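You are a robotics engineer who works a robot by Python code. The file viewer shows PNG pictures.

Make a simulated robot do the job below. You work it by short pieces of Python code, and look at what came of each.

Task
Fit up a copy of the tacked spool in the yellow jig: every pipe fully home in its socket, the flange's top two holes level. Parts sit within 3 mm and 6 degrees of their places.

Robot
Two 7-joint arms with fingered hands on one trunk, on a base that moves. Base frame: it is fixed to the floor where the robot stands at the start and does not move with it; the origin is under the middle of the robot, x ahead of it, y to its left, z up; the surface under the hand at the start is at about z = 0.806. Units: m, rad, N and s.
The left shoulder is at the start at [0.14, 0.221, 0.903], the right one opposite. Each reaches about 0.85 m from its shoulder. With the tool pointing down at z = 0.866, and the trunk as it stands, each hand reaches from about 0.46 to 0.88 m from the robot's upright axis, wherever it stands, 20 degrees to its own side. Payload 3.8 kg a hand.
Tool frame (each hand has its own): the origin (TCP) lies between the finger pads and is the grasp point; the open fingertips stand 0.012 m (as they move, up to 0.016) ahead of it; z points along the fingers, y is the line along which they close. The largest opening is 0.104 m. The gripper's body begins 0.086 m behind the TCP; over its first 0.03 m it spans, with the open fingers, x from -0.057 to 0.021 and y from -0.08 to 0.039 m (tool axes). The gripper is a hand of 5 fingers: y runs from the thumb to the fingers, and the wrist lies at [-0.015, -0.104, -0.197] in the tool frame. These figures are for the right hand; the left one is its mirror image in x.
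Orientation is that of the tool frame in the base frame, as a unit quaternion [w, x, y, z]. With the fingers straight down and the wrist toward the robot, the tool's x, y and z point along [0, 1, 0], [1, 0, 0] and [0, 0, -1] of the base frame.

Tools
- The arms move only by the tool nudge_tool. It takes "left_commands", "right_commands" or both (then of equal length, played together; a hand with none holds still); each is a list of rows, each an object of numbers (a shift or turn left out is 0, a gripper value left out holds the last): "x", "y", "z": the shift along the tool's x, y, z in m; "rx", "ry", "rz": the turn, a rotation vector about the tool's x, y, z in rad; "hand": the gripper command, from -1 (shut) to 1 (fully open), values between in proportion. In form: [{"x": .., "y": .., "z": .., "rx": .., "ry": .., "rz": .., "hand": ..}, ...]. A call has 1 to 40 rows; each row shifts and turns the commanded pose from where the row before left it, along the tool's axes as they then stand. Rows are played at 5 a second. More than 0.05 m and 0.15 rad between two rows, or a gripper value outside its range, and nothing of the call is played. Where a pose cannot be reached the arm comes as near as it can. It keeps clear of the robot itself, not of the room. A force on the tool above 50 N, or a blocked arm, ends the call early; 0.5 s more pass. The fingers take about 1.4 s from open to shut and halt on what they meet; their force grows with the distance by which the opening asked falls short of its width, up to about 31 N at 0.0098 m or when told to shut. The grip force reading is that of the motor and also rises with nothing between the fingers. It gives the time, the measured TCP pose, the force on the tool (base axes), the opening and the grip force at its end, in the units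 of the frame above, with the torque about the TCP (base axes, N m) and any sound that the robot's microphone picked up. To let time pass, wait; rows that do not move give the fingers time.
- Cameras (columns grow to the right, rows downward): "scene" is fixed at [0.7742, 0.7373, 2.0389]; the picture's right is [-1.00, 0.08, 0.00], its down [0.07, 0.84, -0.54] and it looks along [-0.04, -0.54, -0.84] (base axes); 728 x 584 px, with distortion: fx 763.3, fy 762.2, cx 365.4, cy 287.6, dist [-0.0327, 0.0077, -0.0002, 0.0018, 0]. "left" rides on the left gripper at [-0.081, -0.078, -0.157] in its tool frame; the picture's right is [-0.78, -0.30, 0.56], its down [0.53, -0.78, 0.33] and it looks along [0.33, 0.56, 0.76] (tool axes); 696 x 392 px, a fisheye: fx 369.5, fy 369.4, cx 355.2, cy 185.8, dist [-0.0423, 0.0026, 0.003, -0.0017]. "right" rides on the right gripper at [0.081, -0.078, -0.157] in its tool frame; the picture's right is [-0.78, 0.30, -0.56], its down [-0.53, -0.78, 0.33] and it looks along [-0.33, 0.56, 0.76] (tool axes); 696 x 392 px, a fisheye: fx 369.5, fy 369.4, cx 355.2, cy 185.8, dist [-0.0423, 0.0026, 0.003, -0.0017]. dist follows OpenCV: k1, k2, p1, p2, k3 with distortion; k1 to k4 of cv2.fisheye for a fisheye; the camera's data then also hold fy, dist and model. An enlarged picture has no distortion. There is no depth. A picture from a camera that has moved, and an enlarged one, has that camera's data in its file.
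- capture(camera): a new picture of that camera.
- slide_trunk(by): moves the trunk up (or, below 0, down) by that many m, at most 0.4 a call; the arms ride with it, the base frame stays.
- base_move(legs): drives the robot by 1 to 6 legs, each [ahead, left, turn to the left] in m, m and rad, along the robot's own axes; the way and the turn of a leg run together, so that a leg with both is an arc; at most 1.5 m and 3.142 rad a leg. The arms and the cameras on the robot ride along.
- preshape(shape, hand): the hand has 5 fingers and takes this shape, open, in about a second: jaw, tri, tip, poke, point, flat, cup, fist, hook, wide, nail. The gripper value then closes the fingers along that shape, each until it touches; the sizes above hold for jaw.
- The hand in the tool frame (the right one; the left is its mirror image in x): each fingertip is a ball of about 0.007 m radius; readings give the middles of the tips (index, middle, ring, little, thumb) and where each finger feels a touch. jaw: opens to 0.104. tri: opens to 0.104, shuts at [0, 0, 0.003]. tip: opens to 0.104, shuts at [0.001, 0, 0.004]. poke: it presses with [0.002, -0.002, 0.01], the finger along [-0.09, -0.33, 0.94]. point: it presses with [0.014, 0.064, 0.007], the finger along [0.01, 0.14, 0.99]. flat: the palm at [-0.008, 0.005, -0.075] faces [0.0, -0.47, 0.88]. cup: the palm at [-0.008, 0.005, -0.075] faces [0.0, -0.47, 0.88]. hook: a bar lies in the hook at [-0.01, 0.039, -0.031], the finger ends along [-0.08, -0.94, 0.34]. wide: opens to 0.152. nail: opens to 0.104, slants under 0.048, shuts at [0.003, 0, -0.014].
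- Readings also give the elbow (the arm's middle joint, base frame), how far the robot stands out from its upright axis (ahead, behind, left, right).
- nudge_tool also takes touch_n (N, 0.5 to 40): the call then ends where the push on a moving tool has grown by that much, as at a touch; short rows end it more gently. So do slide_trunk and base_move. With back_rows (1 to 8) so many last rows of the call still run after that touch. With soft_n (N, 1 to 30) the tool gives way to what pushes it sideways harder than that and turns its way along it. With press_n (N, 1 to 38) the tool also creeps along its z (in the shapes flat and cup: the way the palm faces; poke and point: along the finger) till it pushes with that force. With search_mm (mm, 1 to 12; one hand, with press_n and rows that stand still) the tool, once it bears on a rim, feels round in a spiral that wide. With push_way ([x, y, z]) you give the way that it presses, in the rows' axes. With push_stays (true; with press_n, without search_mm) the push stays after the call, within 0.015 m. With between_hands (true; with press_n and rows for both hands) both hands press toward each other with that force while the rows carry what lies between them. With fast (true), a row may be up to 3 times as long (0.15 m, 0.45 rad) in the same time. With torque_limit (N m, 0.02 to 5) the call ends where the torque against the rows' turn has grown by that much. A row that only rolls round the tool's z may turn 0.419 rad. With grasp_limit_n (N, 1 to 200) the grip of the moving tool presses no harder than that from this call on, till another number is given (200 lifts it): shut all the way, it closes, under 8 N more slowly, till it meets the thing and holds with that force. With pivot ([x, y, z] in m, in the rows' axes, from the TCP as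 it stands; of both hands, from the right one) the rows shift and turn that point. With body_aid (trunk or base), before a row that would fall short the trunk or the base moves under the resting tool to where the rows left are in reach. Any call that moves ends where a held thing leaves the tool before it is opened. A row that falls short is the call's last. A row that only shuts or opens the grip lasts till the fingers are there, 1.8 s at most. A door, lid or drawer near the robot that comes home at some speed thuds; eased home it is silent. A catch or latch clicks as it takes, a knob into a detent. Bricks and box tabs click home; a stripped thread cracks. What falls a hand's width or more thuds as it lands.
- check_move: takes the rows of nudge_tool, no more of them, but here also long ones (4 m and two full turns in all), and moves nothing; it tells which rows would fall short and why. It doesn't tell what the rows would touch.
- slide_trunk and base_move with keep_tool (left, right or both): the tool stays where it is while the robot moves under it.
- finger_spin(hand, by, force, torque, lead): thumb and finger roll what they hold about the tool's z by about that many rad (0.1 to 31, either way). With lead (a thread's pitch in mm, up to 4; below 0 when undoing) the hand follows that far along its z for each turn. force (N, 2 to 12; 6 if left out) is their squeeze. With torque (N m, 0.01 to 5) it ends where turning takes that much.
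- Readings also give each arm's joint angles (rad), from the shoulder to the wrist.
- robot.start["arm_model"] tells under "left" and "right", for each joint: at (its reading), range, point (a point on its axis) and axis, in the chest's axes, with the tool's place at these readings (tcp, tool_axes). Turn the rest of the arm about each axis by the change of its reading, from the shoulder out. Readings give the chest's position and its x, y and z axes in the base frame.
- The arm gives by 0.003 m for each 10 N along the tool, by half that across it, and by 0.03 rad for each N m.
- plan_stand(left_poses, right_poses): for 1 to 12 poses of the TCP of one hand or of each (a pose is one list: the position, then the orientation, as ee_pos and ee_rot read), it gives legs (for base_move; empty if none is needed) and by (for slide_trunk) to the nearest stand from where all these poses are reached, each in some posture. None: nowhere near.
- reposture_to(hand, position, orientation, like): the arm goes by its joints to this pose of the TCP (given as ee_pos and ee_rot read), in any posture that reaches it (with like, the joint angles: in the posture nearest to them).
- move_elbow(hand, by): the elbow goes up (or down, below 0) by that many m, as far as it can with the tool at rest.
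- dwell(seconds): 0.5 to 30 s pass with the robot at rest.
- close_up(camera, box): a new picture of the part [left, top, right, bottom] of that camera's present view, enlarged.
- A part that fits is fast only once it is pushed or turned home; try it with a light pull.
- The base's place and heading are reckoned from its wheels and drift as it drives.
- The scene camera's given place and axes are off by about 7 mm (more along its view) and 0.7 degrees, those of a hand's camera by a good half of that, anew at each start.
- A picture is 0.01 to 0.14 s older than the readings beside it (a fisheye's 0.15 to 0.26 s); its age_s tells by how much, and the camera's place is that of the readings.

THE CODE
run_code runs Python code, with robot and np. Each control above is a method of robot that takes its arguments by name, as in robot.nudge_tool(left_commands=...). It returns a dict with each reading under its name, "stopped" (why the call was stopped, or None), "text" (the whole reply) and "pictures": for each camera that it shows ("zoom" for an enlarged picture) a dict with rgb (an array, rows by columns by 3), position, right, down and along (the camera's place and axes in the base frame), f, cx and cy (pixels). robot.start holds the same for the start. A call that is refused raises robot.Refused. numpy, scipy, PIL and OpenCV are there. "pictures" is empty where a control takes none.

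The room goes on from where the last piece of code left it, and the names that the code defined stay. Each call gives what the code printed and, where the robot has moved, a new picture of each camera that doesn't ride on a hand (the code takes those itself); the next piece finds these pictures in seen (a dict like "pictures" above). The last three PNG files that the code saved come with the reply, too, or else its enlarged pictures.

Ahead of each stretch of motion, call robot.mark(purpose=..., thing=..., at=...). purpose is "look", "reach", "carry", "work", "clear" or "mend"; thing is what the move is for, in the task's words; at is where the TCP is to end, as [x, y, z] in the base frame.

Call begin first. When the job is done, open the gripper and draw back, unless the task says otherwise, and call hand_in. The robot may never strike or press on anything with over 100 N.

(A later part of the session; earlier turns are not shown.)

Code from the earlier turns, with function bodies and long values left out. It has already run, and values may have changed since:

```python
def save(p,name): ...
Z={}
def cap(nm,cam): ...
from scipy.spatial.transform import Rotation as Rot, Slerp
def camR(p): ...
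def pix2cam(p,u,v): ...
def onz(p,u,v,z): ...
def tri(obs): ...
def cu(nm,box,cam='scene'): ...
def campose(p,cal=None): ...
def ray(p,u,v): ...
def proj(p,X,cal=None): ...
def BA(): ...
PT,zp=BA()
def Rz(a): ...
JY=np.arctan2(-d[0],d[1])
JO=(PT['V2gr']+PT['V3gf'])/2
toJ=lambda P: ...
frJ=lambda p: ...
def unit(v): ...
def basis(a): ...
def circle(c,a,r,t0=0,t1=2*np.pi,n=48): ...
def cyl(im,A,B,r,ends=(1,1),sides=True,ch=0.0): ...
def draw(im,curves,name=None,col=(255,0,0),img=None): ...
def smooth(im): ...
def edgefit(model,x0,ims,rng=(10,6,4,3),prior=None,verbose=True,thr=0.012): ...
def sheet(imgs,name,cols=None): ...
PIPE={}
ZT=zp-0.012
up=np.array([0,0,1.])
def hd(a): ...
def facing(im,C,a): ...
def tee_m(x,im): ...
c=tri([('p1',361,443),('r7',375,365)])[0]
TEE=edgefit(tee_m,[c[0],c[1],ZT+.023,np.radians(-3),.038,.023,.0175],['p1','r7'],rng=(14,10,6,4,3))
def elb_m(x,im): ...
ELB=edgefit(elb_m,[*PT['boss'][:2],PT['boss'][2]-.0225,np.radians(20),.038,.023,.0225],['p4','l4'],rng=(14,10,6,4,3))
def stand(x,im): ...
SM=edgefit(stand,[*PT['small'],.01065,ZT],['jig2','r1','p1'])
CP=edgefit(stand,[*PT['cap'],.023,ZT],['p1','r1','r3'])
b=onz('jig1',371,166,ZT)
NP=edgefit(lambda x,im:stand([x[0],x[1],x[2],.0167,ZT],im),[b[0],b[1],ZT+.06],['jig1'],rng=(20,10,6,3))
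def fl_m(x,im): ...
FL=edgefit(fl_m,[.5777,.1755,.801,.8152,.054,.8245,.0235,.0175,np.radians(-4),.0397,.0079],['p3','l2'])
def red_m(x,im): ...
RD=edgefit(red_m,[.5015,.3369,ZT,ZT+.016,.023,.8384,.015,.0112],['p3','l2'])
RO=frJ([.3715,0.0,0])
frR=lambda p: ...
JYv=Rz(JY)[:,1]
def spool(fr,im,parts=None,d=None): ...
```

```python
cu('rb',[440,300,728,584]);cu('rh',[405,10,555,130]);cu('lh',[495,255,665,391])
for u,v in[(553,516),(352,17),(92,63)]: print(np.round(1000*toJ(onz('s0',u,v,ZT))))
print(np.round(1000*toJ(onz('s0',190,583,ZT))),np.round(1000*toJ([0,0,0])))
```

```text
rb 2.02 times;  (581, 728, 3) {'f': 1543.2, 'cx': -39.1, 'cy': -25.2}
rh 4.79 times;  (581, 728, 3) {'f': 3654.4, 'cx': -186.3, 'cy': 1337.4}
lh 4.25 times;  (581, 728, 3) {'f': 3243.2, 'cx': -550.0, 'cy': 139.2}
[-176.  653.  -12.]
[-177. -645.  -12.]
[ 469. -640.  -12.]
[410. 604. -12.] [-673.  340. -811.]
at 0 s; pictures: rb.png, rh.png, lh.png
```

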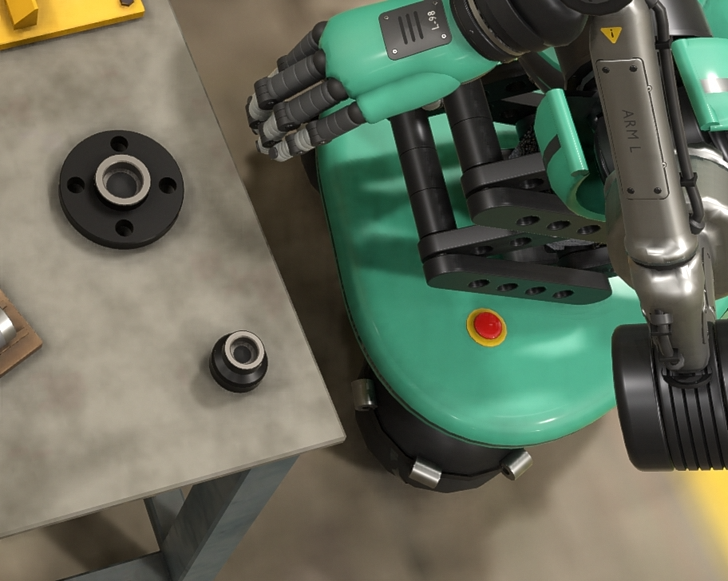

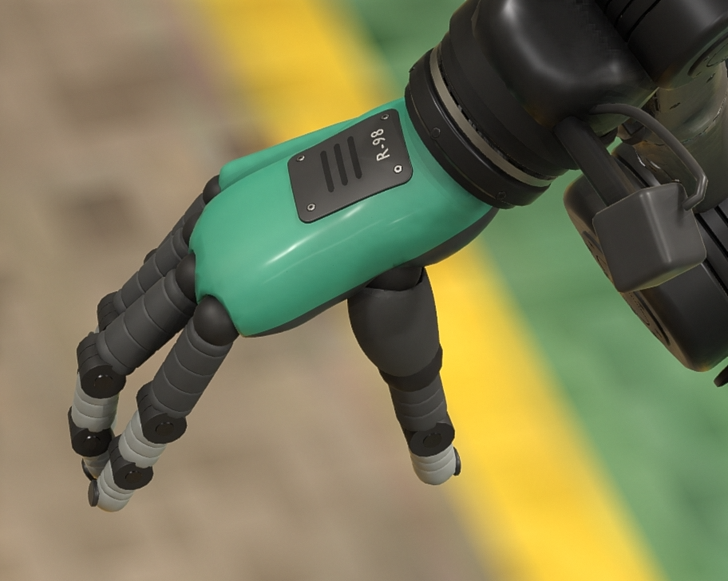

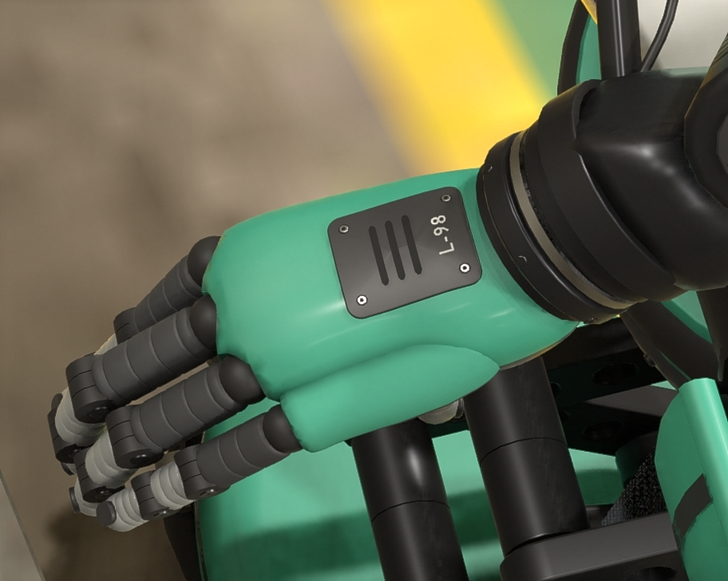

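```python
def plane_line(im,p,q):
    o,d1=ray(im,*p);_,d2=ray(im,*q);n=unit(np.cross(d1,d2));return n,n@o
# rail outer edges, seen by left (l3) and right (right0)
for nm,(a,b) in dict(top_outer=(('l3',(696,366),(270,690)),('right0',(20,238),(330,345))),top_inner=(('l3',(696,333),(210,690)),('right0',(30,228),(300,322)))).items():
    n1,c1=plane_line(*a);n2,c2=plane_line(*b)
    P=np.linalg.solve(np.array([n1,n2,JYv]),[c1,c2,JYv@frJ([0,.2,0])]);print(nm,toJ(P),P)
for z in(0.1,.15,.2,.25,.3): print(z,toJ(onz('l3',500,515,z))[:2],toJ(onz('right0',170,298,z))[:2],'base front',onz('rb',325,200,z)[:2],onz('rb',353,395,z)[:2])
print('knee',[onz('rb',420,250,z)[:2] for z in(.3,.4,.5,.6)])
print(toJ(onz('l2',520,655,0)),toJ(onz('l2',470,690,0)))
def quat(R): q=Rot.from_matrix(R).as_quat();return [float(q[3]),float(q[0]),float(q[1]),float(q[2])]
def qmat(q): return Rot.from_quat([q[1],q[2],q[3],q[0]]).as_matrix()
R0=np.array([[0,1,0],[1,0,0],[0,0,-1.]]).T
def toolR(yaw,tx=0,ty=0):
    # yaw (deg, jig frame) of the thumb->fingers line; tx: fingers swing forward (toward tool y); ty: turn about tool y
    return Rz(JY+np.radians(yaw))@R0@Rot.from_euler('x',-np.radians(tx)).as_matrix()@Rot.from_euler('y',np.radians(ty)).as_matrix()
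pose=lambda p,R:[float(v) for v in p]+quat(R)
for nm,L,Rr in [('elbow',[pose(ELB[:3],toolR(0))],None),('far',None,[pose(frJ([0,-.165,.06]),toolR(90))]),('tee',[pose(frJ([0,0,.09]),toolR(-90,0,45))],None),('hi',[pose(frJ([0,0,.4]),toolR(0))],None)]:
    kw={}
    if L: kw['left_poses']=L
    if Rr: kw['right_poses']=Rr
    print(nm,robot.plan_stand(**kw)['text'])
```

```text
top_outer [-0.2621  0.2     0.487 ] [ 0.43   -0.0585  1.2981]
top_inner [-0.2376  0.2     0.2425] [ 0.454  -0.0538  1.0536]
0.1 [-0.1479 -0.2502] [-0.1621  0.0229] base front [ 0.1902 -0.1094] [0.2084 0.1603]
0.15 [-0.153  -0.2204] [-0.1663  0.0269] base front [ 0.2051 -0.0877] [0.2229 0.1751]
0.2 [-0.1581 -0.1906] [-0.1704  0.0309] base front [ 0.2201 -0.0659] [0.2374 0.1899]
0.25 [-0.1631 -0.1608] [-0.1746  0.0349] base front [ 0.235  -0.0441] [0.2518 0.2048]
0.3 [-0.1682 -0.1309] [-0.1787  0.0389] base front [ 0.2499 -0.0223] [0.2663 0.2196]
knee [array([0.1484, 0.0503]), array([0.1841, 0.0897]), array([0.2198, 0.1292]), array([0.2556, 0.1686])]
[-0.1733  0.5857 -0.8112] [-0.1731  0.6454 -0.8112]
elbow legs: [[0.15, 0.075, 0.0], [0.0, 0.0, -0.524]]
by: 0.0
far legs: [[0.225, -0.15, 0.0]]
by: 0.0
tee legs: [[0.075, -0.075, 0.0]]
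by: 0.0
hi legs: [[0.225, -0.225, 0.0]]
by: 0.2
at 0 s; pictures: scene
```

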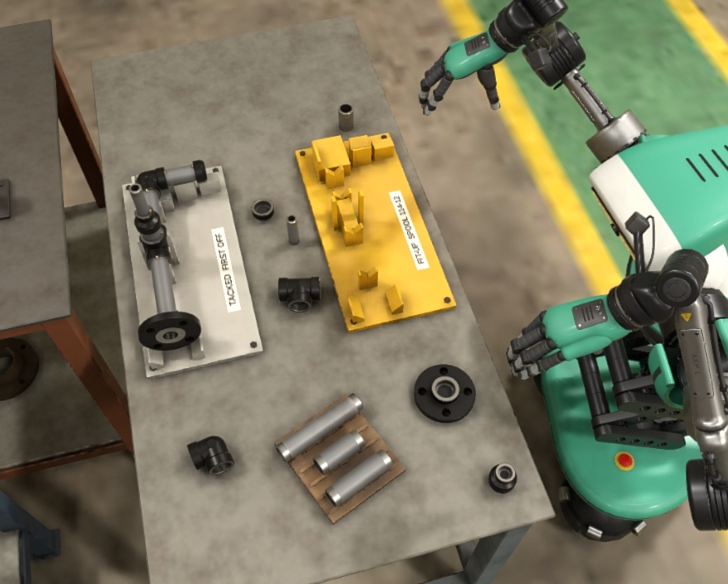

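```python
AM=robot.start['arm_model']
def rodr(a,t):
    K=np.array([[0,-a[2],a[1]],[a[2],0,-a[0]],[-a[1],a[0],0]]);return np.eye(3)+np.sin(t)*K+(1-np.cos(t))*K@K
KM={}
for h in AM:
    m=AM[h];T=np.array(m['tool_axes']).T;U,_,V=np.linalg.svd(T)
    KM[h]=dict(q0=np.array(m['at']),lo=np.array(m['range'])[:,0],hi=np.array(m['range'])[:,1],P=np.array(m['point']),A=np.array([unit(a) for a in m['axis']]),t=np.array(m['tcp']),R=U@V)
def fk(h,q):
    k=KM[h];R=np.eye(3);t=np.zeros(3);Ps=[];As=[]
    for i in range(7):
        P=R@k['P'][i]+t;A=R@k['A'][i];Ps.append(P);As.append(A)
        Q=rodr(A,q[i]-k['q0'][i]);R=Q@R;t=Q@(t-P)+P
    return R@k['t']+t,R@k['R'],np.array(Ps),np.array(As)
CH0=(np.array(robot.start['chest position']),np.array(robot.start['chest axes']).T)
def chest_at(X,Y,yaw,dz=0):
    # stand in the jig frame (m, deg)
    b=frJ([X,Y,0]);b[2]=0;Rb=Rz(JY+np.radians(yaw))
    return b+Rb@(CH0[0]+[0.0036,-.0015,dz]),Rb@CH0[1]
def ik(h,p,R,ch,q,it=60,mar=0.04):
    k=KM[h];pc=ch[1].T@(p-ch[0]);Rc=ch[1].T@R;q=np.array(q,float)
    for _ in range(it):
        t,Rt,Ps,As=fk(h,q);e=np.r_[pc-t,0.25*Rot.from_matrix(Rc@Rt.T).as_rotvec()]
        if np.linalg.norm(e)<2e-4: break
        J=np.vstack([np.cross(As,t-Ps).T,0.25*As.T]);free=np.ones(7,bool)
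        for _2 in range(3):
            Jf=J*free;dq=Jf.T@np.linalg.solve(Jf@Jf.T+2e-4*np.eye(6),e)
            bad=((q+dq<k['lo']+mar)&(q<=k['lo']+mar+1e-9))|((q+dq>k['hi']-mar)&(q>=k['hi']-mar-1e-9))
            if not (bad&free).any(): break
            free&=~bad
        dq*=min(1,0.4/(np.abs(dq).max()+1e-12));q=np.clip(q+dq,k['lo']+mar,k['hi']-mar)
    t,Rt,Ps,As=fk(h,q);e=np.r_[pc-t,0.25*Rot.from_matrix(Rc@Rt.T).as_rotvec()]
    return q,np.linalg.norm(e),Ps@ch[1].T+ch[0]
rs=np.random.RandomState(0)
def sols(h,p,R,ch,n=8,q=None):
    k=KM[h];out=[]
    for i in range(n):
        s=(k['q0'] if q is None else q)+(rs.randn(7)*0.6 if i else 0)
        qq,e,Ps=ik(h,p,R,ch,np.clip(s,k['lo']+.05,k['hi']-.05));out.append((e,qq,Ps))
    return sorted(out,key=lambda o:round(o[0],3))
for h in KM:
    t,R,Ps,As=fk(h,KM[h]['q0']);print(h,CH0[0]+CH0[1]@t,Ps@CH0[1].T+CH0[0], 'in tool',(Ps[4:]-t)@R,As[4:]@R)
    print(np.linalg.norm(Ps[3]-Ps[1]),np.linalg.norm(Ps[5]-Ps[3]))
print('chest front',[onz('s0',590,177,z) for z in(.9,1.,1.1)])
for z in (0.2,0.4):
    print(robot.check_move(right_commands=[{'z':-z}])['text'])
```

```text
left [0.4585 0.2541 1.0958] [[0.1396 0.1524 0.9023]
 [0.1396 0.2214 0.9023]
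 [0.1717 0.2956 0.9361]
 [0.2559 0.4538 1.0388]
 [0.2957 0.4099 1.1303]
 [0.3541 0.2691 1.293 ]
 [0.3872 0.2691 1.2491]] in tool [[ 0.1558 -0.1628 -0.0345]
 [ 0.015  -0.1045 -0.1972]
 [ 0.015  -0.0714 -0.1533]] [[ 0.6317 -0.2617  0.7297]
 [-0.7161 -0.5574  0.42  ]
 [-0.0001 -0.6018 -0.7987]]
0.2935112263611053 0.3292345212762477
right [ 0.5254 -0.2209  1.104 ] [[ 0.1396 -0.1518  0.9023]
 [ 0.1396 -0.2208  0.9023]
 [ 0.1888 -0.2836  0.9387]
 [ 0.3114 -0.4113  1.0451]
 [ 0.3575 -0.3701  1.1348]
 [ 0.421  -0.236   1.3014]
 [ 0.4541 -0.2359  1.2574]] in tool [[-0.1492 -0.1679 -0.0307]
 [-0.0151 -0.1044 -0.1973]
 [-0.015  -0.0713 -0.1533]] [[ 0.6014  0.2843 -0.7466]
 [ 0.7473 -0.5306  0.3999]
 [ 0.      0.6019  0.7986]]
0.29353613065515466 0.329279607628532
chest front [array([ 0.2461, -0.2249,  0.9   ]), array([ 0.292 , -0.1406,  1.    ]), array([ 0.338 , -0.0563,  1.1   ])]
right hand would fall short: row 1 (row 1: joint 1, 6 at its end (1 is at the shoulder); short by 0.118 m and 0.0 rad; the last pose is in reach with the trunk moved by 0.1 m; with body_aid the robot looks for a place from which the rows are in reach)
right fingertips at the last pose, as now bent (base frame): [[0.584, -0.215, 1.302], [0.585, -0.232, 1.301], [0.585, -0.249, 1.305], [0.583, -0.264, 1.324], [0.467, -0.221, 1.303]]
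right hand would fall short: row 1 (row 1: joint 1, 6 at its end (1 is at the shoulder); short by 0.318 m and 0.0 rad; the last pose is in reach with the trunk moved by 0.35 m; with body_aid the robot looks for a place from which the rows are in reach)
right fingertips at the last pose, as now bent (base frame): [[0.584, -0.215, 1.502], [0.585, -0.232, 1.501], [0.585, -0.249, 1.505], [0.583, -0.264, 1.524], [0.467, -0.221, 1.503]]
at 0 s; pictures: scene
```

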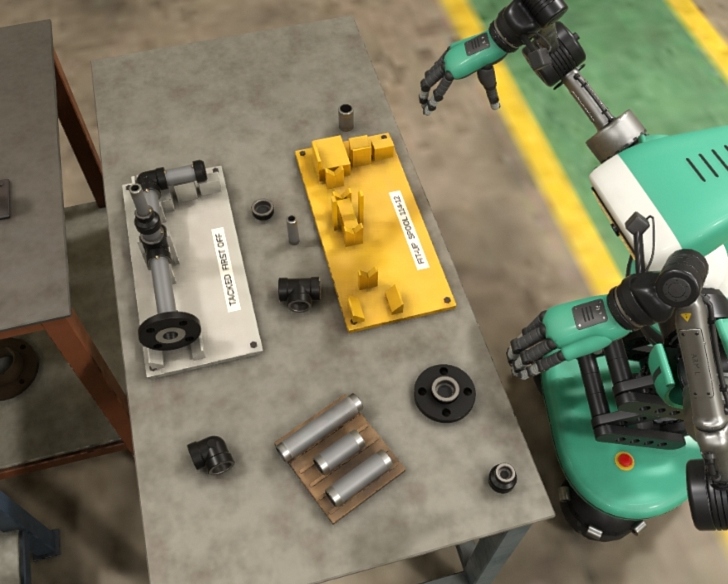

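```python
J3=lambda x,y,z:frJ(np.array([x,y,z])/1000)
def lean(yaw,d,tx=0):
    # d>0: wrist leans toward tool +x
    return toolR(yaw,tx,-d)
print(lean(0,45)[:,2]@Rz(JY),toolR(0,20)[:,2]@Rz(JY))
OPS=dict(
 teePickL=('left',J3(136,163,11),lean(-12.9,35)),teePlaceL=('left',J3(0,0,92),lean(-90,-55)),
 teePickR=('right',J3(136,163,11),lean(-12.9,45)),teePlaceR=('right',J3(0,0,92),lean(90,-45)),
 ApickL=('left',J3(156,415,16),toolR(-68)),AplaceL=('left',J3(0,110,60),toolR(0)),
 BpickL=('left',J3(115,517,16),toolR(-68)),BplaceL=('left',J3(0,-85,60),toolR(0)),
 CplaceL=('left',J3(-75,-165,60),toolR(-90)),
 EpickL=('left',J3(363,378,11),toolR(-78.6,20)),EplaceL=('left',J3(0,-150,60),toolR(0,20)),
 EpickR=('right',J3(345,410,11),toolR(38)),EplaceR=('right',J3(-7,-175,60),toolR(117)),
 FpickL=('left',J3(-72,402,0),toolR(-60)),FpickR45=('right',J3(-72,402,0),lean(29.7,45)),FplaceR45=('right',J3(0,195,60),lean(0,-45)),
 FplaceR=('right',J3(0,195,100),toolR(90)),FplaceL=('left',J3(0,195,100),toolR(-90)),
 capPickR=('right',J3(158,-83,0),lean(0,45)),capPlaceR=('right',J3(-115,-165,60),lean(90,-45)),
 capPickL=('left',J3(158,-83,0),lean(-60,-45)),capPlaceL=('left',J3(-115,-165,60),lean(-90,45)),
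 nipR=('right',J3(-68,-279,30),toolR(30)),smallR=('right',J3(112,3,50),toolR(20)),topR=('right',J3(0,0,230),toolR(20)),
 redL=('left',J3(-116,574,5),toolR(-10)),redPlL=('left',J3(0,0,150),toolR(-30)))
import time;t0=time.time()
Ys=[-.2,-.1,0,.1,.2,.3,.4,.5]
for dz in(0,.15):
  print('dz',dz,Ys)
  for nm,(h,p,R) in OPS.items():
    print(f'{nm:10s}',' '.join(f'{sols(h,p,R,chest_at(-.49,Y,0,dz),n=3)[0][0]*1000:4.0f}' for Y in Ys))
print(time.time()-t0)
```

```text
[ 0.     -0.7071 -0.7071] [ 0.342  -0.     -0.9397]
dz 0 [-0.2, -0.1, 0, 0.1, 0.2, 0.3, 0.4, 0.5]
teePickL      0    0    0    0    0    0    0    0
teePlaceL    11   22    2    0    0    0  112  249
teePickR    248  192   91   11    0    0    0    0
teePlaceR    44   24   22   40   76  127  186  252
ApickL       70   10    0    0    0    0    0    0
AplaceL       0    0    0    0    0    0   48  145
BpickL      113   45    0    0    0    0    0    0
BplaceL       0    0    0    0   47  122  223  307
CplaceL       0    0    0    0   37  150  220  346
EpickL      202  177  125   95   74   61   68   95
EplaceL       0    0    0    0  112  219  295  375
EpickR      379  292  196  132   81   63   75   74
EplaceR     152  165    0  247    0  356  417   77
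FpickL        0    0    0    0    0    2    0    0
FpickR45    450  262  183  168   37    0    0   25
FplaceR45     6    0    0    0    0    0    0    0
FplaceR     112  102  103   97   79   90  128    0
FplaceL       0    0    0    0    0    0    0    0
capPickR     38    0    0    0    0    0    0    0
capPlaceR     0    0   10   68  138  211  292  355
capPickL      0    0    0    0   54  176  239  307
capPlaceL     0    0    0    0   34  108  191  283
nipR          8   17    0   57  113  176    0   46
smallR        0    0    0    0    0    0   38   88
topR          0    0    0    0    0    0   24   86
redL          0    0    0    0    6   53   68   42
redPlL        0    0    0    0    0    8  111  195
dz 0.15 [-0.2, -0.1, 0, 0.1, 0.2, 0.3, 0.4, 0.5]
teePickL      0    0    0    0    0    0    0    0
teePlaceL    38   55   31    0    0    0  134  284
teePickR    253  165   97    9    0    0    0    0
teePlaceR   117  106   68   86  120  167  173   59
ApickL       59    0    0    0    0    0    0    0
AplaceL       0   14    1    0    0    0   54  161
BpickL      114   41    0    0    0    0    0    0
BplaceL       2    0    0    0   43  173  274  382
CplaceL       0    0    0    0   41  184  298  442
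EpickL      209  164  128   96   76   69   75   98
EplaceL      17    0    0    3  134  255  366  480
EpickR      365  296  211  130   77   56   66   82
EplaceR      28  152  239    0  336    0  452   43
FpickL        0    0    0    0    7   16    0    0
FpickR45    494  258  188  113   41    0    0   18
FplaceR45     6    0    0    0    4    9    0    0
FplaceR     102  118  106   95   86  113  163  213
FplaceL       0    0    0    0    0    0    0    0
capPickR     38    0    0    0    0    0    0    0
capPlaceR     0   42   75  126  188  265  329  397
capPickL      0    0    0    0   64  208  291  411
capPlaceL     0    0    0    0   45  126  193  308
nipR         39   49   31    5    0    0    0   22
smallR        0    0    0    0    0    0   30   77
topR          0    0    0    0    0    0   29   88
redL          0    0    0    0   23   77   99   67
redPlL        0    0    0    0    0    0  144  213
46.671650886535645
at 0 s; pictures: none, as the robot has not moved
```

```python
def rodrv(a,t):
    K=np.array([[0,-a[2],a[1]],[a[2],0,-a[0]],[-a[1],a[0],0]]);t=np.asarray(t)[:,None,None]
    return np.eye(3)+np.sin(t)*K+(1-np.cos(t))*(K@K)
def ang1(a,u,v):
    u=u-np.outer(u@a,a);v=v-np.outer(v@a,a);return np.arctan2(np.cross(u,v)@a,(u*v).sum(1))
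def dec3(A,R):
    a1,a2,a3=A;v=R@a3;c=v@a1
    k=(a1@a2)*(a2@a3);al=a1@a3-k;be=a1@np.cross(a2,a3);ph=np.arctan2(be,al);d=np.arccos(np.clip((c-k)/np.hypot(al,be),-1,1))
    out=[]
    for t2 in(ph+d,ph-d):
        R2=rodrv(a2,t2);t1=ang1(a1,R2@a3,v);R3=np.transpose(rodrv(a1,t1)@R2,(0,2,1))@R
        e=basis(a3)[0];t3=ang1(a3,np.tile(e,(len(t1),1)),R3@e);out.append(np.c_[t1,t2,t3])
    return out
PSI=np.linspace(-np.pi,np.pi,72,endpoint=False)
def aik(h,p,R,ch):
    k=KM[h];pc=ch[1].T@(p-ch[0]);Rc=ch[1].T@R;G=Rc@k['R'].T
    S=k['P'][1];W0=k['P'][5];W=pc+G@(W0-k['t']);d=np.linalg.norm(W-S)
    t=np.linspace(k['lo'][3]+.22,k['hi'][3],200)-k['q0'][3]
    Ws=rodrv(k['A'][3],t)@(W0-k['P'][3])+k['P'][3];ds=np.linalg.norm(Ws-S,axis=1)
    if d>ds.max() or d<ds.min(): return None,d
    t4=np.interp(-d,-ds,t);R4=rodr(k['A'][3],t4);W1=R4@(W0-k['P'][3])+k['P'][3]
    a=unit(W1-S);b=unit(W-S);c=np.cross(a,b);Ra=rodr(unit(c),np.arctan2(np.linalg.norm(c),a@b))
    Rs=rodrv(b,PSI)@Ra;Rw=np.transpose(Rs@R4,(0,2,1))@G
    E=(Rs@(k['P'][3]-S)+S)@ch[1].T+ch[0];Q=[];EE=[]
    for s in dec3(k['A'][:3],Rs):
        for w in dec3(k['A'][4:],Rw):
            Q.append(np.c_[s,np.full(len(s),t4),w]+k['q0']);EE.append(E)
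    Q=np.vstack(Q);mid=(k['lo']+k['hi'])/2;Q=(Q-mid+np.pi)%(2*np.pi)-np.pi+mid
    M=np.minimum(Q-k['lo'],k['hi']-Q);M[:,3]=1
    return (Q,M.min(1),np.vstack(EE)),d
def best(h,p,R,ch,ez=0.90,br=None):
    r,d=aik(h,p,R,ch)
    if r is None: return None,-9,d,None
    Q,M,E=r;M=M-10*(E[:,2]<ez)
    if br: M=M-10*(np.sign(Q[:,5])!=br)
    i=M.argmax();return Q[i],M[i],d,E[i]
for h in KM:
    t,R,_,_=fk(h,KM[h]['q0']);q,m,d,E=best(h,CH0[0]+CH0[1]@t,CH0[1]@R,CH0);print(q,m,d,np.linalg.norm(fk(h,q)[0]-t))
def table(ops,X,yaw,dzs,Ys):
  for nm,(h,p,R) in ops.items():
    s=''
    for dz in dzs:
        for Y in Ys:
            q,m,d,E=best(h,p,R,chest_at(X,Y,yaw,dz))
            s+=f' {"+" if q[5]>0 else "-"}{m:.1f}' if m>0 else (f' >{d*100:3.0f}' if q is None else '   . ')
        s+=' |'
    print(f'{nm:10s}',s)
table(OPS,-.49,0,(0,.15,.3),[-.1,0,.1,.2,.3,.4,.5])
```

```text
[ 0.4705  2.1991  0.9437  1.7289 -1.0624  1.6565 -2.4984] 0.3506416803934691 0.44823857881401374 5.748329154195485e-05
[ 0.009   2.3026  1.3757  1.532  -1.2761  1.7277 -2.4548] 0.2630444216418164 0.4885048942939559 0.00016470414072712215
teePickL    -0.8 -0.8 -0.9 +0.9 +0.8 +0.5 +0.1 | -1.0 -1.0 -1.0 -1.0 -0.8 +0.5 +0.1 | -1.0 -1.0 -1.0 -1.0 -0.7 +0.4 > 62 |
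teePlaceL   > 23 -0.8 -0.7 -0.5 -0.2   .  > 66 | > 20 > 23 -0.8 -0.5 -0.2   .  > 65 | -1.0 -1.0 -0.9 -0.5 -0.2   .  > 67 |
teePickR    > 76 > 68   .  -0.3 -0.2 -0.2 -0.3 | > 76 > 68   .  +0.2 -0.3 -0.3 -0.4 | > 79 > 71 > 64 +0.3 -0.4 -0.4 -0.6 |
teePlaceR   -0.4 +0.4 +0.3 +0.2   .    .  > 64 | -0.5 +0.6 +0.5 +0.4 +0.2 +0.0 > 63 | -0.6 +0.7 +0.6 +0.5 +0.3 +0.1 > 65 |
ApickL      > 63 +0.5 +0.6 -0.7 -0.8 -0.8 -0.7 | +0.4 +0.7 +0.9 -0.9 -1.0 -1.0 -0.7 | > 65 +0.9 +1.0 -1.0 -1.0 -0.9 -0.6 |
AplaceL     +0.6 +0.4 +0.4 +0.4 +0.3   .  > 66 | > 24 +0.6 +0.5 +0.5 +0.3   .  > 64 | -0.9 -0.7 -0.6 -0.5 -0.3   .  > 66 |
BpickL      > 67 +0.4 +0.6 +0.6 -0.7 -0.8 -0.8 | > 66 +0.5 +0.8 +0.9 -0.9 -1.0 -1.0 | > 69 +0.6 +0.9 +1.0 -1.0 -1.0 -1.0 |
BplaceL     +0.4 +0.4 +0.3   .  > 66 > 75 > 84 | +0.5 +0.5 +0.3   .  > 64 > 73 > 83 | -0.6 -0.5 -0.3   .  > 65 > 74 > 84 |
CplaceL     -0.8 -0.6 -0.3   .  > 67 > 76 > 85 | -1.0 -0.7 -0.3   .  > 65 > 74 > 83 | -1.0 -0.7 -0.3   .  > 66 > 75 > 84 |
EpickL      > 81 > 77 > 73 > 71 > 70 > 70 > 72 | > 82 > 77 > 73 > 71 > 70 > 70 > 72 | > 84 > 80 > 76 > 74 > 73 > 73 > 75 |
EplaceL     +0.3 +0.3 +0.0   .  > 69 > 79 > 88 | +0.4 +0.3 +0.0   .  > 68 > 78 > 87 | -0.6 -0.4 -0.1   .  > 70 > 80 > 89 |
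EpickR      > 91 > 84 > 78 > 72 > 68 > 65 > 63 | > 90 > 83 > 77 > 71 > 67 > 64 -0.5 | > 92 > 85 > 79 > 74 > 69 > 66 > 65 |
EplaceR     +0.5 +0.4 +0.4 +0.3 +0.1   .  > 69 | +0.8 +0.7 +0.6 +0.5 +0.4 +0.2 > 67 | -0.9 +0.8 -0.7 +0.6 +0.5 -0.3 > 68 |
FpickL      +0.5 +0.6 -0.7 -0.8 -0.8 -0.8 -0.7 | +0.6 +0.6 -0.7 -0.9 > 24 -1.0 -0.9 | +0.8 +0.9 -0.9 -1.0 -1.0 -1.0 -0.9 |
FpickR45    > 80 > 70   .    .  +0.2 -0.2 > 23 | > 80 > 70   .    .  -0.1 +0.2 > 24 | > 83 > 74 > 64   .  -0.3 -0.5 -0.7 |
FplaceR45   +0.4 -0.7 -0.8 +0.9 +0.9 -0.8 -0.6 | -0.4 -0.7 -0.9 -1.0 > 25 -1.0 -0.9 | -0.4 -0.7 -1.0 -1.0 -1.0 -1.0 -1.0 |
FplaceR     +0.1 -0.5 -0.7 -0.6 -0.6 +0.6 +0.5 | -0.2 -0.5 -0.9 -0.9 -0.8 -0.7 +0.7 | -0.2 -0.5 -0.9 -1.0 -1.0 -0.9 +0.8 |
FplaceL     +0.5 +0.6 -0.6 -0.6 -0.7 -0.4 +0.0 | +0.7 +0.7 -0.8 -0.9 -0.8 -0.5 -0.1 | +0.9 -0.9 -1.0 -1.0 -0.8 -0.5 +0.1 |
capPickR    +0.2 -0.3 -0.3 -0.4 -0.5 -0.7 -0.8 | +0.2 -0.4 -0.4 -0.5 -0.6 -0.8 -1.0 | -0.2 -0.4 -0.5 -0.6 -0.8 -0.9 -1.0 |
capPlaceR   +0.3 +0.5 +0.3 +0.1   .    .  > 67 | -0.6 +0.5 +0.5 +0.4 +0.2   .  > 67 | -0.7 +0.7 +0.6 +0.5 +0.3   .  > 70 |
capPickL    -0.8 -0.7 -0.3   .  > 67 > 76 > 85 | -0.9 -0.7 -0.3   .  > 68 > 76 > 85 | -0.9 -0.6 -0.2 > 63 > 71 > 80 > 88 |
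capPlaceL   -0.4 -0.5 -0.3   .  > 70 > 79 > 87 | -0.7 -0.6 -0.3   .  > 70 > 78 > 87 | -0.8 -0.6 +0.2 > 65 > 72 > 81 > 89 |
nipR        > 24 -0.7 -0.5 -0.5 -0.6 +0.6 > 67 | > 20 > 23 -0.7 -0.7 -0.6 +0.8 > 65 | -1.0 -0.9 -0.9 -0.8 -0.8 +1.0 > 67 |
smallR      -0.6 -0.6 -0.6 -0.7 -0.7 -0.8 -0.8 | +0.7 -0.8 -0.9 -0.9 -1.0 -1.0 -1.0 | -0.6 -0.9 -1.0 -1.0 -1.0 -1.0 -1.0 |
topR        +0.3 +0.3 -0.2 -0.5 -0.5 -0.5 -0.4 | -0.5 +0.5 +0.5 -0.7 -0.7 -0.7 -0.7 | -0.6 -0.7 -0.7 -0.8 -0.8 -0.8 -0.7 |
redL        +0.5 +0.4 -0.2 -0.2 > 19 > 17 > 21 | +0.7 -0.7 -0.7 > 23 > 16 > 14 > 18 | +0.9 -0.9 -0.8 -0.7 > 25 > 23 -0.7 |
redPlL      +0.4 +0.4 +0.4 +0.4   .  > 67 > 75 | -0.7 +0.6 +0.6 +0.4 +0.1 > 62 > 71 | -0.9 -0.8 -0.7 +0.4 +0.1   .  > 71 |
at 0 s; pictures: none, as the robot has not moved
```

```python
BR=dict(left=-1,right=1)
def marg(h,p,R,ch,ez=.89):
    r,d=aik(h,p,R,ch)
    if r is None: return -1
    Q,M,E=r;Ej=(E-JO)@Rz(JY)
    M=M-10*((E[:,2]<ez)&(Ej[:,0]>-.26))-10*(np.sign(Q[:,5])!=BR[h])
    return max(-1,min(M.max(),(0.622-d)*15,(d-.24)*8))
def table(ops,X,yaw,dzs,Ys):
  print('X',X,'yaw',yaw,'dz',dzs,'Y',Ys)
  for nm,(h,p,R) in ops.items():
    s=''
    for dz in dzs:
        for Y in Ys:
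            m=marg(h,p,R,chest_at(X,Y,yaw,dz));s+=f' {m:.1f}' if m>0 else '  . '
        s+=' |'
    print(f'{nm:10s}',s)
OPS['teePickL']=('left',J3(136,163,11),lean(-12.9,40));OPS['teePlaceL']=('left',J3(0,0,92),lean(-90,-50))
OPS['CpickL']=('left',J3(130,464,16),toolR(-68));OPS['FpickR']=('right',J3(-72,402,0),toolR(29.7))
table(OPS,-.50,0,(0,.12,.25),[-.1,0,.1,.2,.3,.4,.5])
table(OPS,-.52,-22,(0,.12,.25),[-.1,0,.1,.2,.3,.4,.5])
```

```text
X -0.5 yaw 0 dz (0, 0.12, 0.25) Y [-0.1, 0, 0.1, 0.2, 0.3, 0.4, 0.5]
teePickL    0.8 0.9 0.9 1.0 0.8 0.5 0.1 | 1.0 1.0 1.0 1.0 0.8 0.5 0.1 | 1.0 1.0 1.0 1.0 0.8 0.4 0.0 |
teePlaceL   0.1 0.3 0.7 0.5 0.2  .   .  |  .   .  0.5 0.5 0.2  .   .  |  .  0.2 0.7 0.5 0.2  .   .  |
teePickR     .   .   .  0.3 0.3 0.2 0.3 |  .   .   .  0.3 0.3 0.3 0.4 |  .   .   .  0.3 0.4 0.4 0.4 |
teePlaceR   0.4 0.4 0.3 0.2  .   .   .  | 0.5 0.5 0.5 0.3 0.2  .   .  | 0.5 0.6 0.6 0.4 0.3 0.1  .  |
ApickL       .  0.5 0.6 0.7 0.8 0.8 0.7 |  .  0.6 0.8 0.9 0.9 1.0 0.7 |  .  0.5 0.9 1.0 1.0 0.9 0.7 |
AplaceL     0.5 0.4 0.4 0.4 0.3  .   .  | 0.1 0.3 0.5 0.5 0.3  .   .  | 0.2 0.3 0.6 0.5 0.3  .   .  |
BpickL       .  0.2 0.5 0.6 0.7 0.7 0.8 |  .  0.3 0.7 0.8 0.9 1.0 1.0 |  .  0.1 0.8 0.9 1.0 1.0 1.0 |
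BplaceL     0.4 0.4 0.3  .   .   .   .  | 0.5 0.5 0.3  .   .   .   .  | 0.6 0.6 0.3  .   .   .   .  |
CplaceL     0.7 0.6 0.3  .   .   .   .  | 0.9 0.7 0.3  .   .   .   .  | 0.9 0.7 0.3  .   .   .   .  |
EpickL       .   .   .   .   .   .   .  |  .   .   .   .   .   .   .  |  .   .   .   .   .   .   .  |
EplaceL     0.3 0.3 0.1  .   .   .   .  | 0.4 0.3 0.0  .   .   .   .  | 0.5 0.3 0.1  .   .   .   .  |
EpickR       .   .   .   .   .   .   .  |  .   .   .   .   .   .   .  |  .   .   .   .   .   .   .  |
EplaceR     0.5 0.4 0.4 0.2 0.1  .   .  | 0.7 0.6 0.6 0.5 0.3 0.1  .  | 0.9 0.8 0.6 0.6 0.5 0.2  .  |
FpickL      0.5 0.6 0.7 0.3 0.2 0.4 0.7 | 0.7 0.6 0.5 0.1  .  0.3 0.7 | 0.7 0.8 0.8 0.4 0.4 0.6 0.9 |
FpickR45     .   .   .   .  0.2 0.2  .  |  .   .   .   .  0.1 0.3  .  |  .   .   .   .  0.2 0.2 0.2 |
FplaceR45   0.4 0.7 0.6 0.3 0.3 0.5 0.5 | 0.4 0.4 0.4 0.2 0.1 0.4 0.4 | 0.2  .   .  0.2 0.5 0.7 0.7 |
FplaceR     0.1 0.3 0.3 0.3 0.4 0.6 0.5 | 0.1 0.3 0.3 0.4 0.5 0.7 0.7 | 0.1 0.4 0.4 0.4 0.6 0.9 0.8 |
FplaceL     0.4 0.5 0.6 0.6 0.7 0.4 0.0 | 0.5 0.6 0.8 0.8 0.8 0.5 0.1 | 0.7 0.8 1.0 1.0 0.8 0.5 0.1 |
capPickR    0.2 0.3 0.3 0.4 0.4 0.4 0.3 | 0.2 0.4 0.4 0.4 0.4 0.4 0.5 | 0.2 0.4 0.4 0.3 0.3 0.3 0.2 |
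capPlaceR   0.3 0.4 0.3 0.1  .   .   .  | 0.5 0.5 0.4 0.3 0.1  .   .  | 0.6 0.7 0.5 0.5 0.3  .   .  |
capPickL    0.8 0.7 0.3  .   .   .   .  | 0.9 0.7 0.3  .   .   .   .  | 0.9 0.6 0.3  .   .   .   .  |
capPlaceL   0.4 0.5 0.2  .   .   .   .  | 0.7 0.6 0.3  .   .   .   .  | 0.8 0.6 0.2  .   .   .   .  |
nipR         .  0.1 0.3 0.5 0.6 0.6  .  |  .   .  0.4 0.5 0.6 0.7  .  |  .  0.2 0.5 0.6 0.8 0.7  .  |
smallR      0.6 0.6 0.6 0.4 0.1 0.3 0.5 | 0.6 0.8 0.7 0.5 0.1 0.3 0.5 | 0.6 0.6 0.6 0.6 0.4 0.4 0.6 |
topR        0.3 0.3 0.2 0.4 0.2 0.2 0.4 | 0.4 0.4 0.4 0.5 0.2 0.2 0.4 | 0.6 0.6 0.4 0.3 0.2 0.3 0.5 |
redL        0.6 0.5 0.5 0.2  .   .   .  | 0.6 0.7 0.6  .   .   .   .  | 0.8 0.8 0.8 0.3  .   .   .  |
redPlL      0.5 0.5 0.4 0.3  .   .   .  | 0.6 0.6 0.6 0.4 0.1  .   .  | 0.3 0.6 0.7 0.4 0.1  .   .  |
CpickL       .  0.4 0.5 0.6 0.7 0.8 0.8 |  .  0.6 0.7 0.8 0.9 1.0 0.9 |  .  0.5 0.8 1.0 1.0 1.0 0.9 |
FpickR       .   .  0.0 0.4 0.6 0.3  .  |  .   .  0.0 0.4 0.7 0.1  .  |  .   .  0.0 0.3 0.4 0.2 0.1 |
X -0.52 yaw -22 dz (0, 0.12, 0.25) Y [-0.1, 0, 0.1, 0.2, 0.3, 0.4, 0.5]
teePickL    0.7 0.7 0.9 0.9 0.9 0.9 0.8 | 0.9 1.0 1.0 1.0 1.0 1.0 0.8 | 1.0 1.0 1.0 1.0 1.0 1.0 0.8 |
teePlaceL    .   .  0.2 0.6 0.6 0.4 0.0 |  .   .   .  0.4 0.7 0.4 0.0 |  .   .   .  0.6 0.7 0.4 0.0 |
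teePickR     .   .   .   .   .  0.3 0.5 |  .   .   .   .   .  0.3 0.5 |  .   .   .   .   .  0.2 0.4 |
teePlaceR    .   .   .   .   .   .   .  |  .   .   .   .   .   .   .  |  .   .   .   .   .   .   .  |
ApickL       .  0.4 0.5 0.7 0.8 0.8 0.8 |  .  0.6 0.7 0.8 0.9 1.0 1.0 |  .  0.6 0.8 1.0 1.0 1.0 1.0 |
AplaceL     0.2 0.2 0.4 0.3 0.3 0.3 0.1 |  .   .   .  0.4 0.4 0.5 0.1 |  .   .  0.1 0.5 0.5 0.5 0.1 |
BpickL       .   .  0.4 0.6 0.7 0.8 0.7 |  .  0.1 0.6 0.7 0.8 0.9 1.0 |  .   .  0.7 0.8 1.0 1.0 1.0 |
BplaceL     0.4 0.3 0.3 0.3 0.1  .   .  |  .  0.4 0.4 0.5 0.2  .   .  |  .  0.5 0.5 0.5 0.2  .   .  |
CplaceL     0.6 0.7 0.7 0.6 0.1  .   .  | 0.3 0.7 0.9 0.6 0.2  .   .  | 0.3 0.8 0.9 0.6 0.2  .   .  |
EpickL       .   .   .   .   .   .   .  |  .   .   .   .   .   .   .  |  .   .   .   .   .   .   .  |
EplaceL     0.2 0.2 0.3 0.2  .   .   .  |  .  0.3 0.4 0.2  .   .   .  | 0.2 0.4 0.4 0.2  .   .   .  |
EpickR       .   .   .   .   .   .   .  |  .   .   .   .   .   .   .  |  .   .   .   .   .   .   .  |
EplaceR     0.4 0.4 0.3 0.1  .   .   .  | 0.5 0.6 0.5 0.3 0.1  .   .  | 0.5 0.7 0.6 0.5 0.2  .   .  |
FpickL      0.2 0.3 0.4 0.2  .   .  0.2 | 0.3 0.4 0.5  .   .   .   .  | 0.5 0.6 0.7 0.4  .   .  0.4 |
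FpickR45     .   .   .   .   .  0.2 0.4 |  .   .   .   .   .  0.1 0.4 |  .   .   .   .   .  0.2 0.2 |
FplaceR45    .  0.2 0.5 0.8 1.0 0.8 0.6 |  .  0.2 0.5 0.7 0.9 0.8 0.4 |  .  0.2 0.2 0.4 0.6 0.7 0.3 |
FplaceR      .   .  0.1 0.4 0.6 0.5 0.4 |  .   .  0.2 0.5 0.7 0.7 0.6 |  .   .  0.2 0.5 0.7 0.9 0.8 |
FplaceL     0.3 0.4 0.5 0.6 0.6 0.6 0.7 | 0.5 0.6 0.7 0.8 0.9 0.9 0.8 | 0.5 0.6 0.7 0.7 0.9 1.0 0.8 |
capPickR     .   .  0.2 0.5 0.4 0.3 0.1 |  .   .  0.2 0.5 0.5 0.5 0.3 |  .   .  0.1 0.3 0.4 0.4 0.4 |
capPlaceR   0.5 0.3 0.2  .   .   .   .  | 0.5 0.5 0.3 0.2  .   .   .  | 0.5 0.6 0.4 0.3 0.0  .   .  |
capPickL    0.7 0.6 0.6 0.6 0.2  .   .  | 0.7 0.8 0.7 0.6 0.2  .   .  | 1.0 0.9 0.8 0.5 0.0  .   .  |
capPlaceL   0.4 0.5 0.7 0.5  .   .   .  | 0.7 0.8 0.8 0.6 0.1  .   .  | 0.8 0.9 0.9 0.5  .   .   .  |
nipR        0.4 0.1 0.3 0.5 0.6 0.4  .  | 0.6 0.2 0.3 0.5 0.7 0.6  .  | 0.6 0.3 0.4 0.5 0.8 0.5  .  |
smallR       .  0.2 0.4 0.2 0.1 0.2 0.4 |  .  0.3 0.5 0.3 0.1 0.2 0.4 |  .  0.3 0.5 0.5 0.2 0.4 0.5 |
topR        0.0 0.3 0.4 0.3 0.1 0.1 0.3 | 0.1 0.4 0.6 0.4 0.2 0.1 0.3 | 0.2 0.5 0.7 0.5 0.2 0.1 0.3 |
redL        0.4 0.3 0.4 0.4  .   .   .  | 0.5 0.5 0.6 0.3  .   .   .  | 0.6 0.7 0.6 0.5  .   .   .  |
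redPlL      0.6 0.6 0.3 0.4 0.4 0.2  .  | 0.2 0.3 0.5 0.5 0.5 0.3  .  |  .   .  0.4 0.7 0.7 0.3  .  |
CpickL       .  0.3 0.5 0.6 0.7 0.8 0.8 |  .  0.5 0.6 0.7 0.9 1.0 1.0 |  .  0.4 0.8 0.9 1.0 1.0 1.0 |
FpickR       .   .   .   .  0.3 0.6 0.7 |  .   .   .   .  0.2 0.6 0.7 |  .   .   .   .  0.3 0.4 0.4 |
at 0 s; pictures: none, as the robot has not moved
```

```python
ST=dict(robot.start)
def cur(h): return np.array(ST[h+'_ee_pos'],float),qmat(ST[h+'_ee_rot'])
def row(p0,R0_,p1,R1,hand=None):
    d=R0_.T@(np.array(p1)-p0);w=Rot.from_matrix(R0_.T@R1).as_rotvec()
    r=dict(zip(['x','y','z','rx','ry','rz'],map(float,np.r_[d,w])))
    if hand is not None: r['hand']=float(hand)
    return r
p0,Ra=cur('right');Rt=R0@Rot.from_euler('x',-np.radians(40)).as_matrix();wo=np.array([-.015,-.104,-.197])
for zw in(.9,1.0,1.1,1.2,1.3):
    for xw in(.78,.75,.72,.69,.66,.63,.60):
        p=np.array([xw,-.221,zw])-Rt@wo
        t=robot.check_move(right_commands=[row(p0,Ra,p,Rt)])['text'].split('\n')[0]
        if 'fall short' not in t or 'in reach with the trunk' in t or 'posture' in t: print(zw,xw,t[-230:]);break
    else: print(zw,'none',t)
o,d=ray('jig1',202,386);W=frJ([.0291,-.1277,0]);s=((W-o)[:2]@d[:2])/(d[:2]@d[:2]);print('wall top',toJ(o+s*d))
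o,d=ray('jig2',473,376);W=frJ([-.018,.0512,0]);s=((W-o)[:2]@d[:2])/(d[:2]@d[:2]);print('V top',toJ(o+s*d))
```

```text
0.9 0.78 arm is stretched; short by 0.021 m and 0.035 rad; no clear posture reaches the last pose from here; it does with the base 0.1 m ahead and 0.0 to the left; with body_aid the robot looks for a place from which the rows are in reach)
1.0 0.78 arm is stretched; short by 0.034 m and 0.052 rad; no clear posture reaches the last pose from here; it does with the base 0.1 m ahead and 0.0 to the left; with body_aid the robot looks for a place from which the rows are in reach)
1.1 0.78 at the shoulder); short by 0.071 m and 0.105 rad; no clear posture reaches the last pose from here; it does with the base 0.1 m ahead and 0.0 to the left; with body_aid the robot looks for a place from which the rows are in reach)
1.2 0.78 at the shoulder); short by 0.133 m and 0.192 rad; no clear posture reaches the last pose from here; it does with the base 0.2 m ahead and 0.0 to the left; with body_aid the robot looks for a place from which the rows are in reach)
1.3 0.78 .203 m and 0.297 rad; no clear posture reaches the last pose from here; it does with the base 0.2 m ahead and 0.0 to the left and the trunk moved by 0.15; with body_aid the robot looks for a place from which the rows are in reach)
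wall top [ 0.0293 -0.1277  0.0606]
V top [-0.0173  0.051   0.0523]
at 0 s; pictures: scene
```

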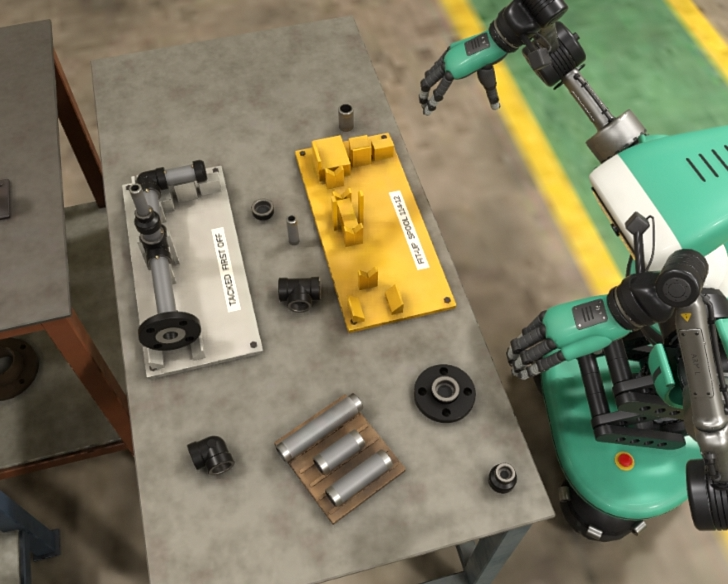

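```python
for zw in(.9,1.0,1.1,1.2,1.3):
    for xw in(.76,.74,.72,.70,.68,.66,.64,.62,.6,.57,.54):
        p=np.array([xw,-.221,zw])-Rt@wo
        t=robot.check_move(right_commands=[row(p0,Ra,p,Rt)])['text'].split('\n')[0]
        if 'no clear posture' not in t: print(zw,xw,t[:230]);break
    else: print(zw,'none',t)
```

```text
0.9 0.76 every row is in reach
1.0 0.74 every row is in reach
1.1 0.72 every row is in reach
1.2 0.68 every row is in reach
1.3 0.64 right hand would fall short: row 1 (row 1: joint 7 at its end (1 is at the shoulder); short by 0.024 m and 0.052 rad; the last pose is in reach with the trunk moved by 0.05 m; with body_aid the robot looks for a place from which t
at 0 s; pictures: scene
```

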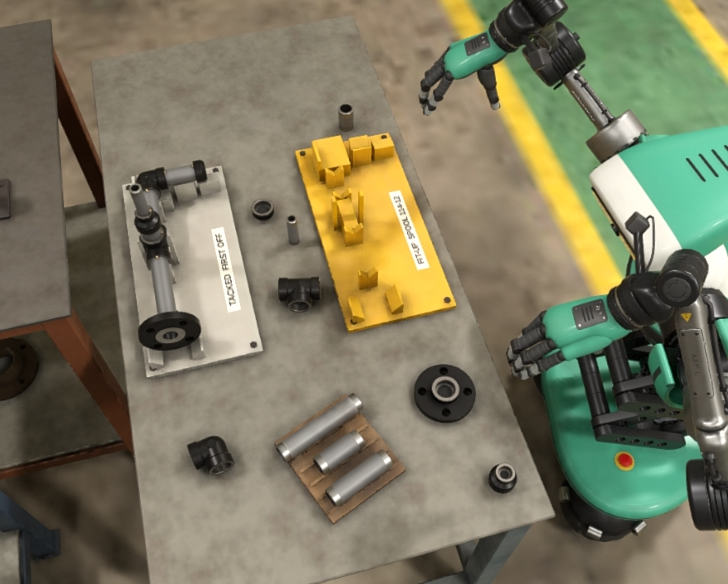

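```python
def Rax(zd,xd):
    z=unit(zd);x=unit(np.array(xd,float)-z*(z@np.array(xd,float)));return Rz(JY)@np.c_[x,np.cross(z,x),z]
O1={k:OPS[k] for k in['teePickL','teePlaceL','ApickL','AplaceL','BpickL','FpickR','FpickR45','FplaceR45','FplaceL']}
O1['teeUp']=('left',J3(128,131,90),lean(-12.9,-50))
O1['HO_R']=('right',J3(-50,300,150),Rax([0,1,0],[0,0,1]));O1['HO_L']=('left',J3(-50,300,195),toolR(-90))
O1['Aplace2']=('left',J3(0,85,64),toolR(0))
for X,yaw in[(-.52,-12),(-.52,-22),(-.55,-22),(-.52,-32)]: table(O1,X,yaw,(0,),[.3,.33,.36,.39,.42,.45,.48])
def steps(p0,Ra,p1,R1,n):
    S=Slerp([0,1],Rot.from_matrix([Ra,R1]));P=[(p0+(p1-p0)*t,S(t).as_matrix()) for t in np.linspace(0,1,n+1)]
    return [row(*P[i],*P[i+1]) for i in range(n)]
c=np.array([.5,.05,.96]);RR=np.c_[[0,0,1.],[1.,0,0],[0,1.,0]];RL=Rz(-np.pi/2)@R0
print(robot.check_move(right_commands=steps(*cur('right'),c,RR,10),left_commands=steps(*cur('left'),c+[0,0,.042],RL,10))['text'])
```

```text
X -0.52 yaw -12 dz (0,) Y [0.3, 0.33, 0.36, 0.39, 0.42, 0.45, 0.48]
teePickL    1.0 1.0 0.9 0.9 0.8 0.7 0.6 |
teePlaceL   0.5 0.4 0.3 0.2 0.1  .   .  |
ApickL      0.7 0.7 0.7 0.8 0.8 0.8 0.8 |
AplaceL     0.3 0.3 0.4 0.3 0.1  .   .  |
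BpickL      0.7 0.7 0.7 0.7 0.7 0.8 0.8 |
FpickR      0.5 0.6 0.6 0.6 0.7 0.6 0.6 |
FpickR45    0.0 0.1 0.2 0.3 0.3 0.3 0.3 |
FplaceR45   0.8 0.8 0.8 0.9 0.8 0.7 0.6 |
FplaceL     0.6 0.7 0.7 0.7 0.7 0.6 0.5 |
teeUp       0.1  .   .   .   .   .   .  |
HO_R        0.3 0.3 0.3 0.3 0.4 0.4 0.5 |
HO_L        0.4 0.5 0.5 0.5 0.5 0.5 0.5 |
Aplace2     0.3 0.4 0.3 0.2 0.0  .   .  |
X -0.52 yaw -22 dz (0,) Y [0.3, 0.33, 0.36, 0.39, 0.42, 0.45, 0.48]
teePickL    0.9 1.0 1.0 0.9 1.0 1.0 0.9 |
teePlaceL   0.6 0.6 0.5 0.4 0.3 0.2 0.1 |
ApickL      0.8 0.8 0.7 0.7 0.8 0.8 0.8 |
AplaceL     0.3 0.3 0.3 0.3 0.3 0.3 0.2 |
BpickL      0.7 0.7 0.7 0.8 0.8 0.8 0.8 |
FpickR      0.3 0.4 0.5 0.5 0.6 0.7 0.7 |
FpickR45     .   .  0.0 0.1 0.2 0.3 0.4 |
FplaceR45   1.0 1.0 1.0 0.9 0.8 0.7 0.6 |
FplaceL     0.6 0.6 0.7 0.6 0.7 0.7 0.7 |
teeUp       0.2 0.2 0.2  .   .   .   .  |
HO_R        0.6 0.6 0.6 0.6 0.7 0.7 0.8 |
HO_L        0.5 0.5 0.4 0.5 0.5 0.5 0.5 |
Aplace2     0.3 0.3 0.3 0.3 0.3 0.2 0.1 |
X -0.55 yaw -22 dz (0,) Y [0.3, 0.33, 0.36, 0.39, 0.42, 0.45, 0.48]
teePickL    1.0 0.9 1.0 1.0 1.0 0.9 0.9 |
teePlaceL   0.7 0.7 0.6 0.5 0.4 0.2 0.1 |
ApickL      0.7 0.7 0.7 0.7 0.7 0.8 0.8 |
AplaceL     0.3 0.3 0.4 0.3 0.4 0.3 0.2 |
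BpickL      0.7 0.7 0.7 0.8 0.8 0.7 0.7 |
FpickR      0.2 0.3 0.4 0.5 0.6 0.7 0.7 |
FpickR45     .   .  0.0 0.1 0.2 0.3 0.4 |
FplaceR45   1.0 1.0 0.9 0.8 0.7 0.6 0.6 |
FplaceL     0.6 0.6 0.6 0.7 0.7 0.7 0.7 |
teeUp       0.3 0.2 0.1  .   .   .   .  |
HO_R        0.7 0.8 0.9 0.9 0.9 1.0 1.0 |
HO_L        0.5 0.5 0.4 0.4 0.5 0.5 0.5 |
Aplace2     0.3 0.3 0.3 0.4 0.3 0.2 0.0 |
X -0.52 yaw -32 dz (0,) Y [0.3, 0.33, 0.36, 0.39, 0.42, 0.45, 0.48]
teePickL    1.0 1.0 1.0 1.0 0.9 1.0 1.0 |
teePlaceL   0.6 0.6 0.6 0.6 0.6 0.5 0.4 |
ApickL      0.7 0.8 0.8 0.8 0.8 0.8 0.7 |
AplaceL     0.2 0.3 0.3 0.3 0.3 0.3 0.3 |
BpickL      0.6 0.6 0.6 0.7 0.7 0.8 0.8 |
FpickR      0.0 0.1 0.2 0.3 0.4 0.5 0.6 |
FpickR45     .   .   .   .  0.1 0.2 0.3 |
FplaceR45   0.8 0.9 0.9 0.8 0.7 0.6 0.6 |
FplaceL     0.7 0.6 0.6 0.6 0.6 0.6 0.7 |
teeUp       0.1 0.2 0.2 0.3 0.2  .   .  |
HO_R        0.7 0.8 0.9 1.0 1.0 1.0 0.9 |
HO_L        0.4 0.5 0.5 0.5 0.5 0.4 0.5 |
Aplace2     0.3 0.3 0.3 0.3 0.3 0.3 0.3 |
every row is in reach
left fingertips at the last pose, as now bent (base frame): [[0.494, -0.009, 0.999], [0.511, -0.01, 0.998], [0.528, -0.011, 1.002], [0.543, -0.008, 1.021], [0.5, 0.108, 1.0]]
right fingertips at the last pose, as now bent (base frame): [[0.557, 0.054, 0.967], [0.558, 0.055, 0.95], [0.558, 0.051, 0.933], [0.556, 0.032, 0.918], [0.44, 0.053, 0.961]]
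at 0 s; pictures: scene
```

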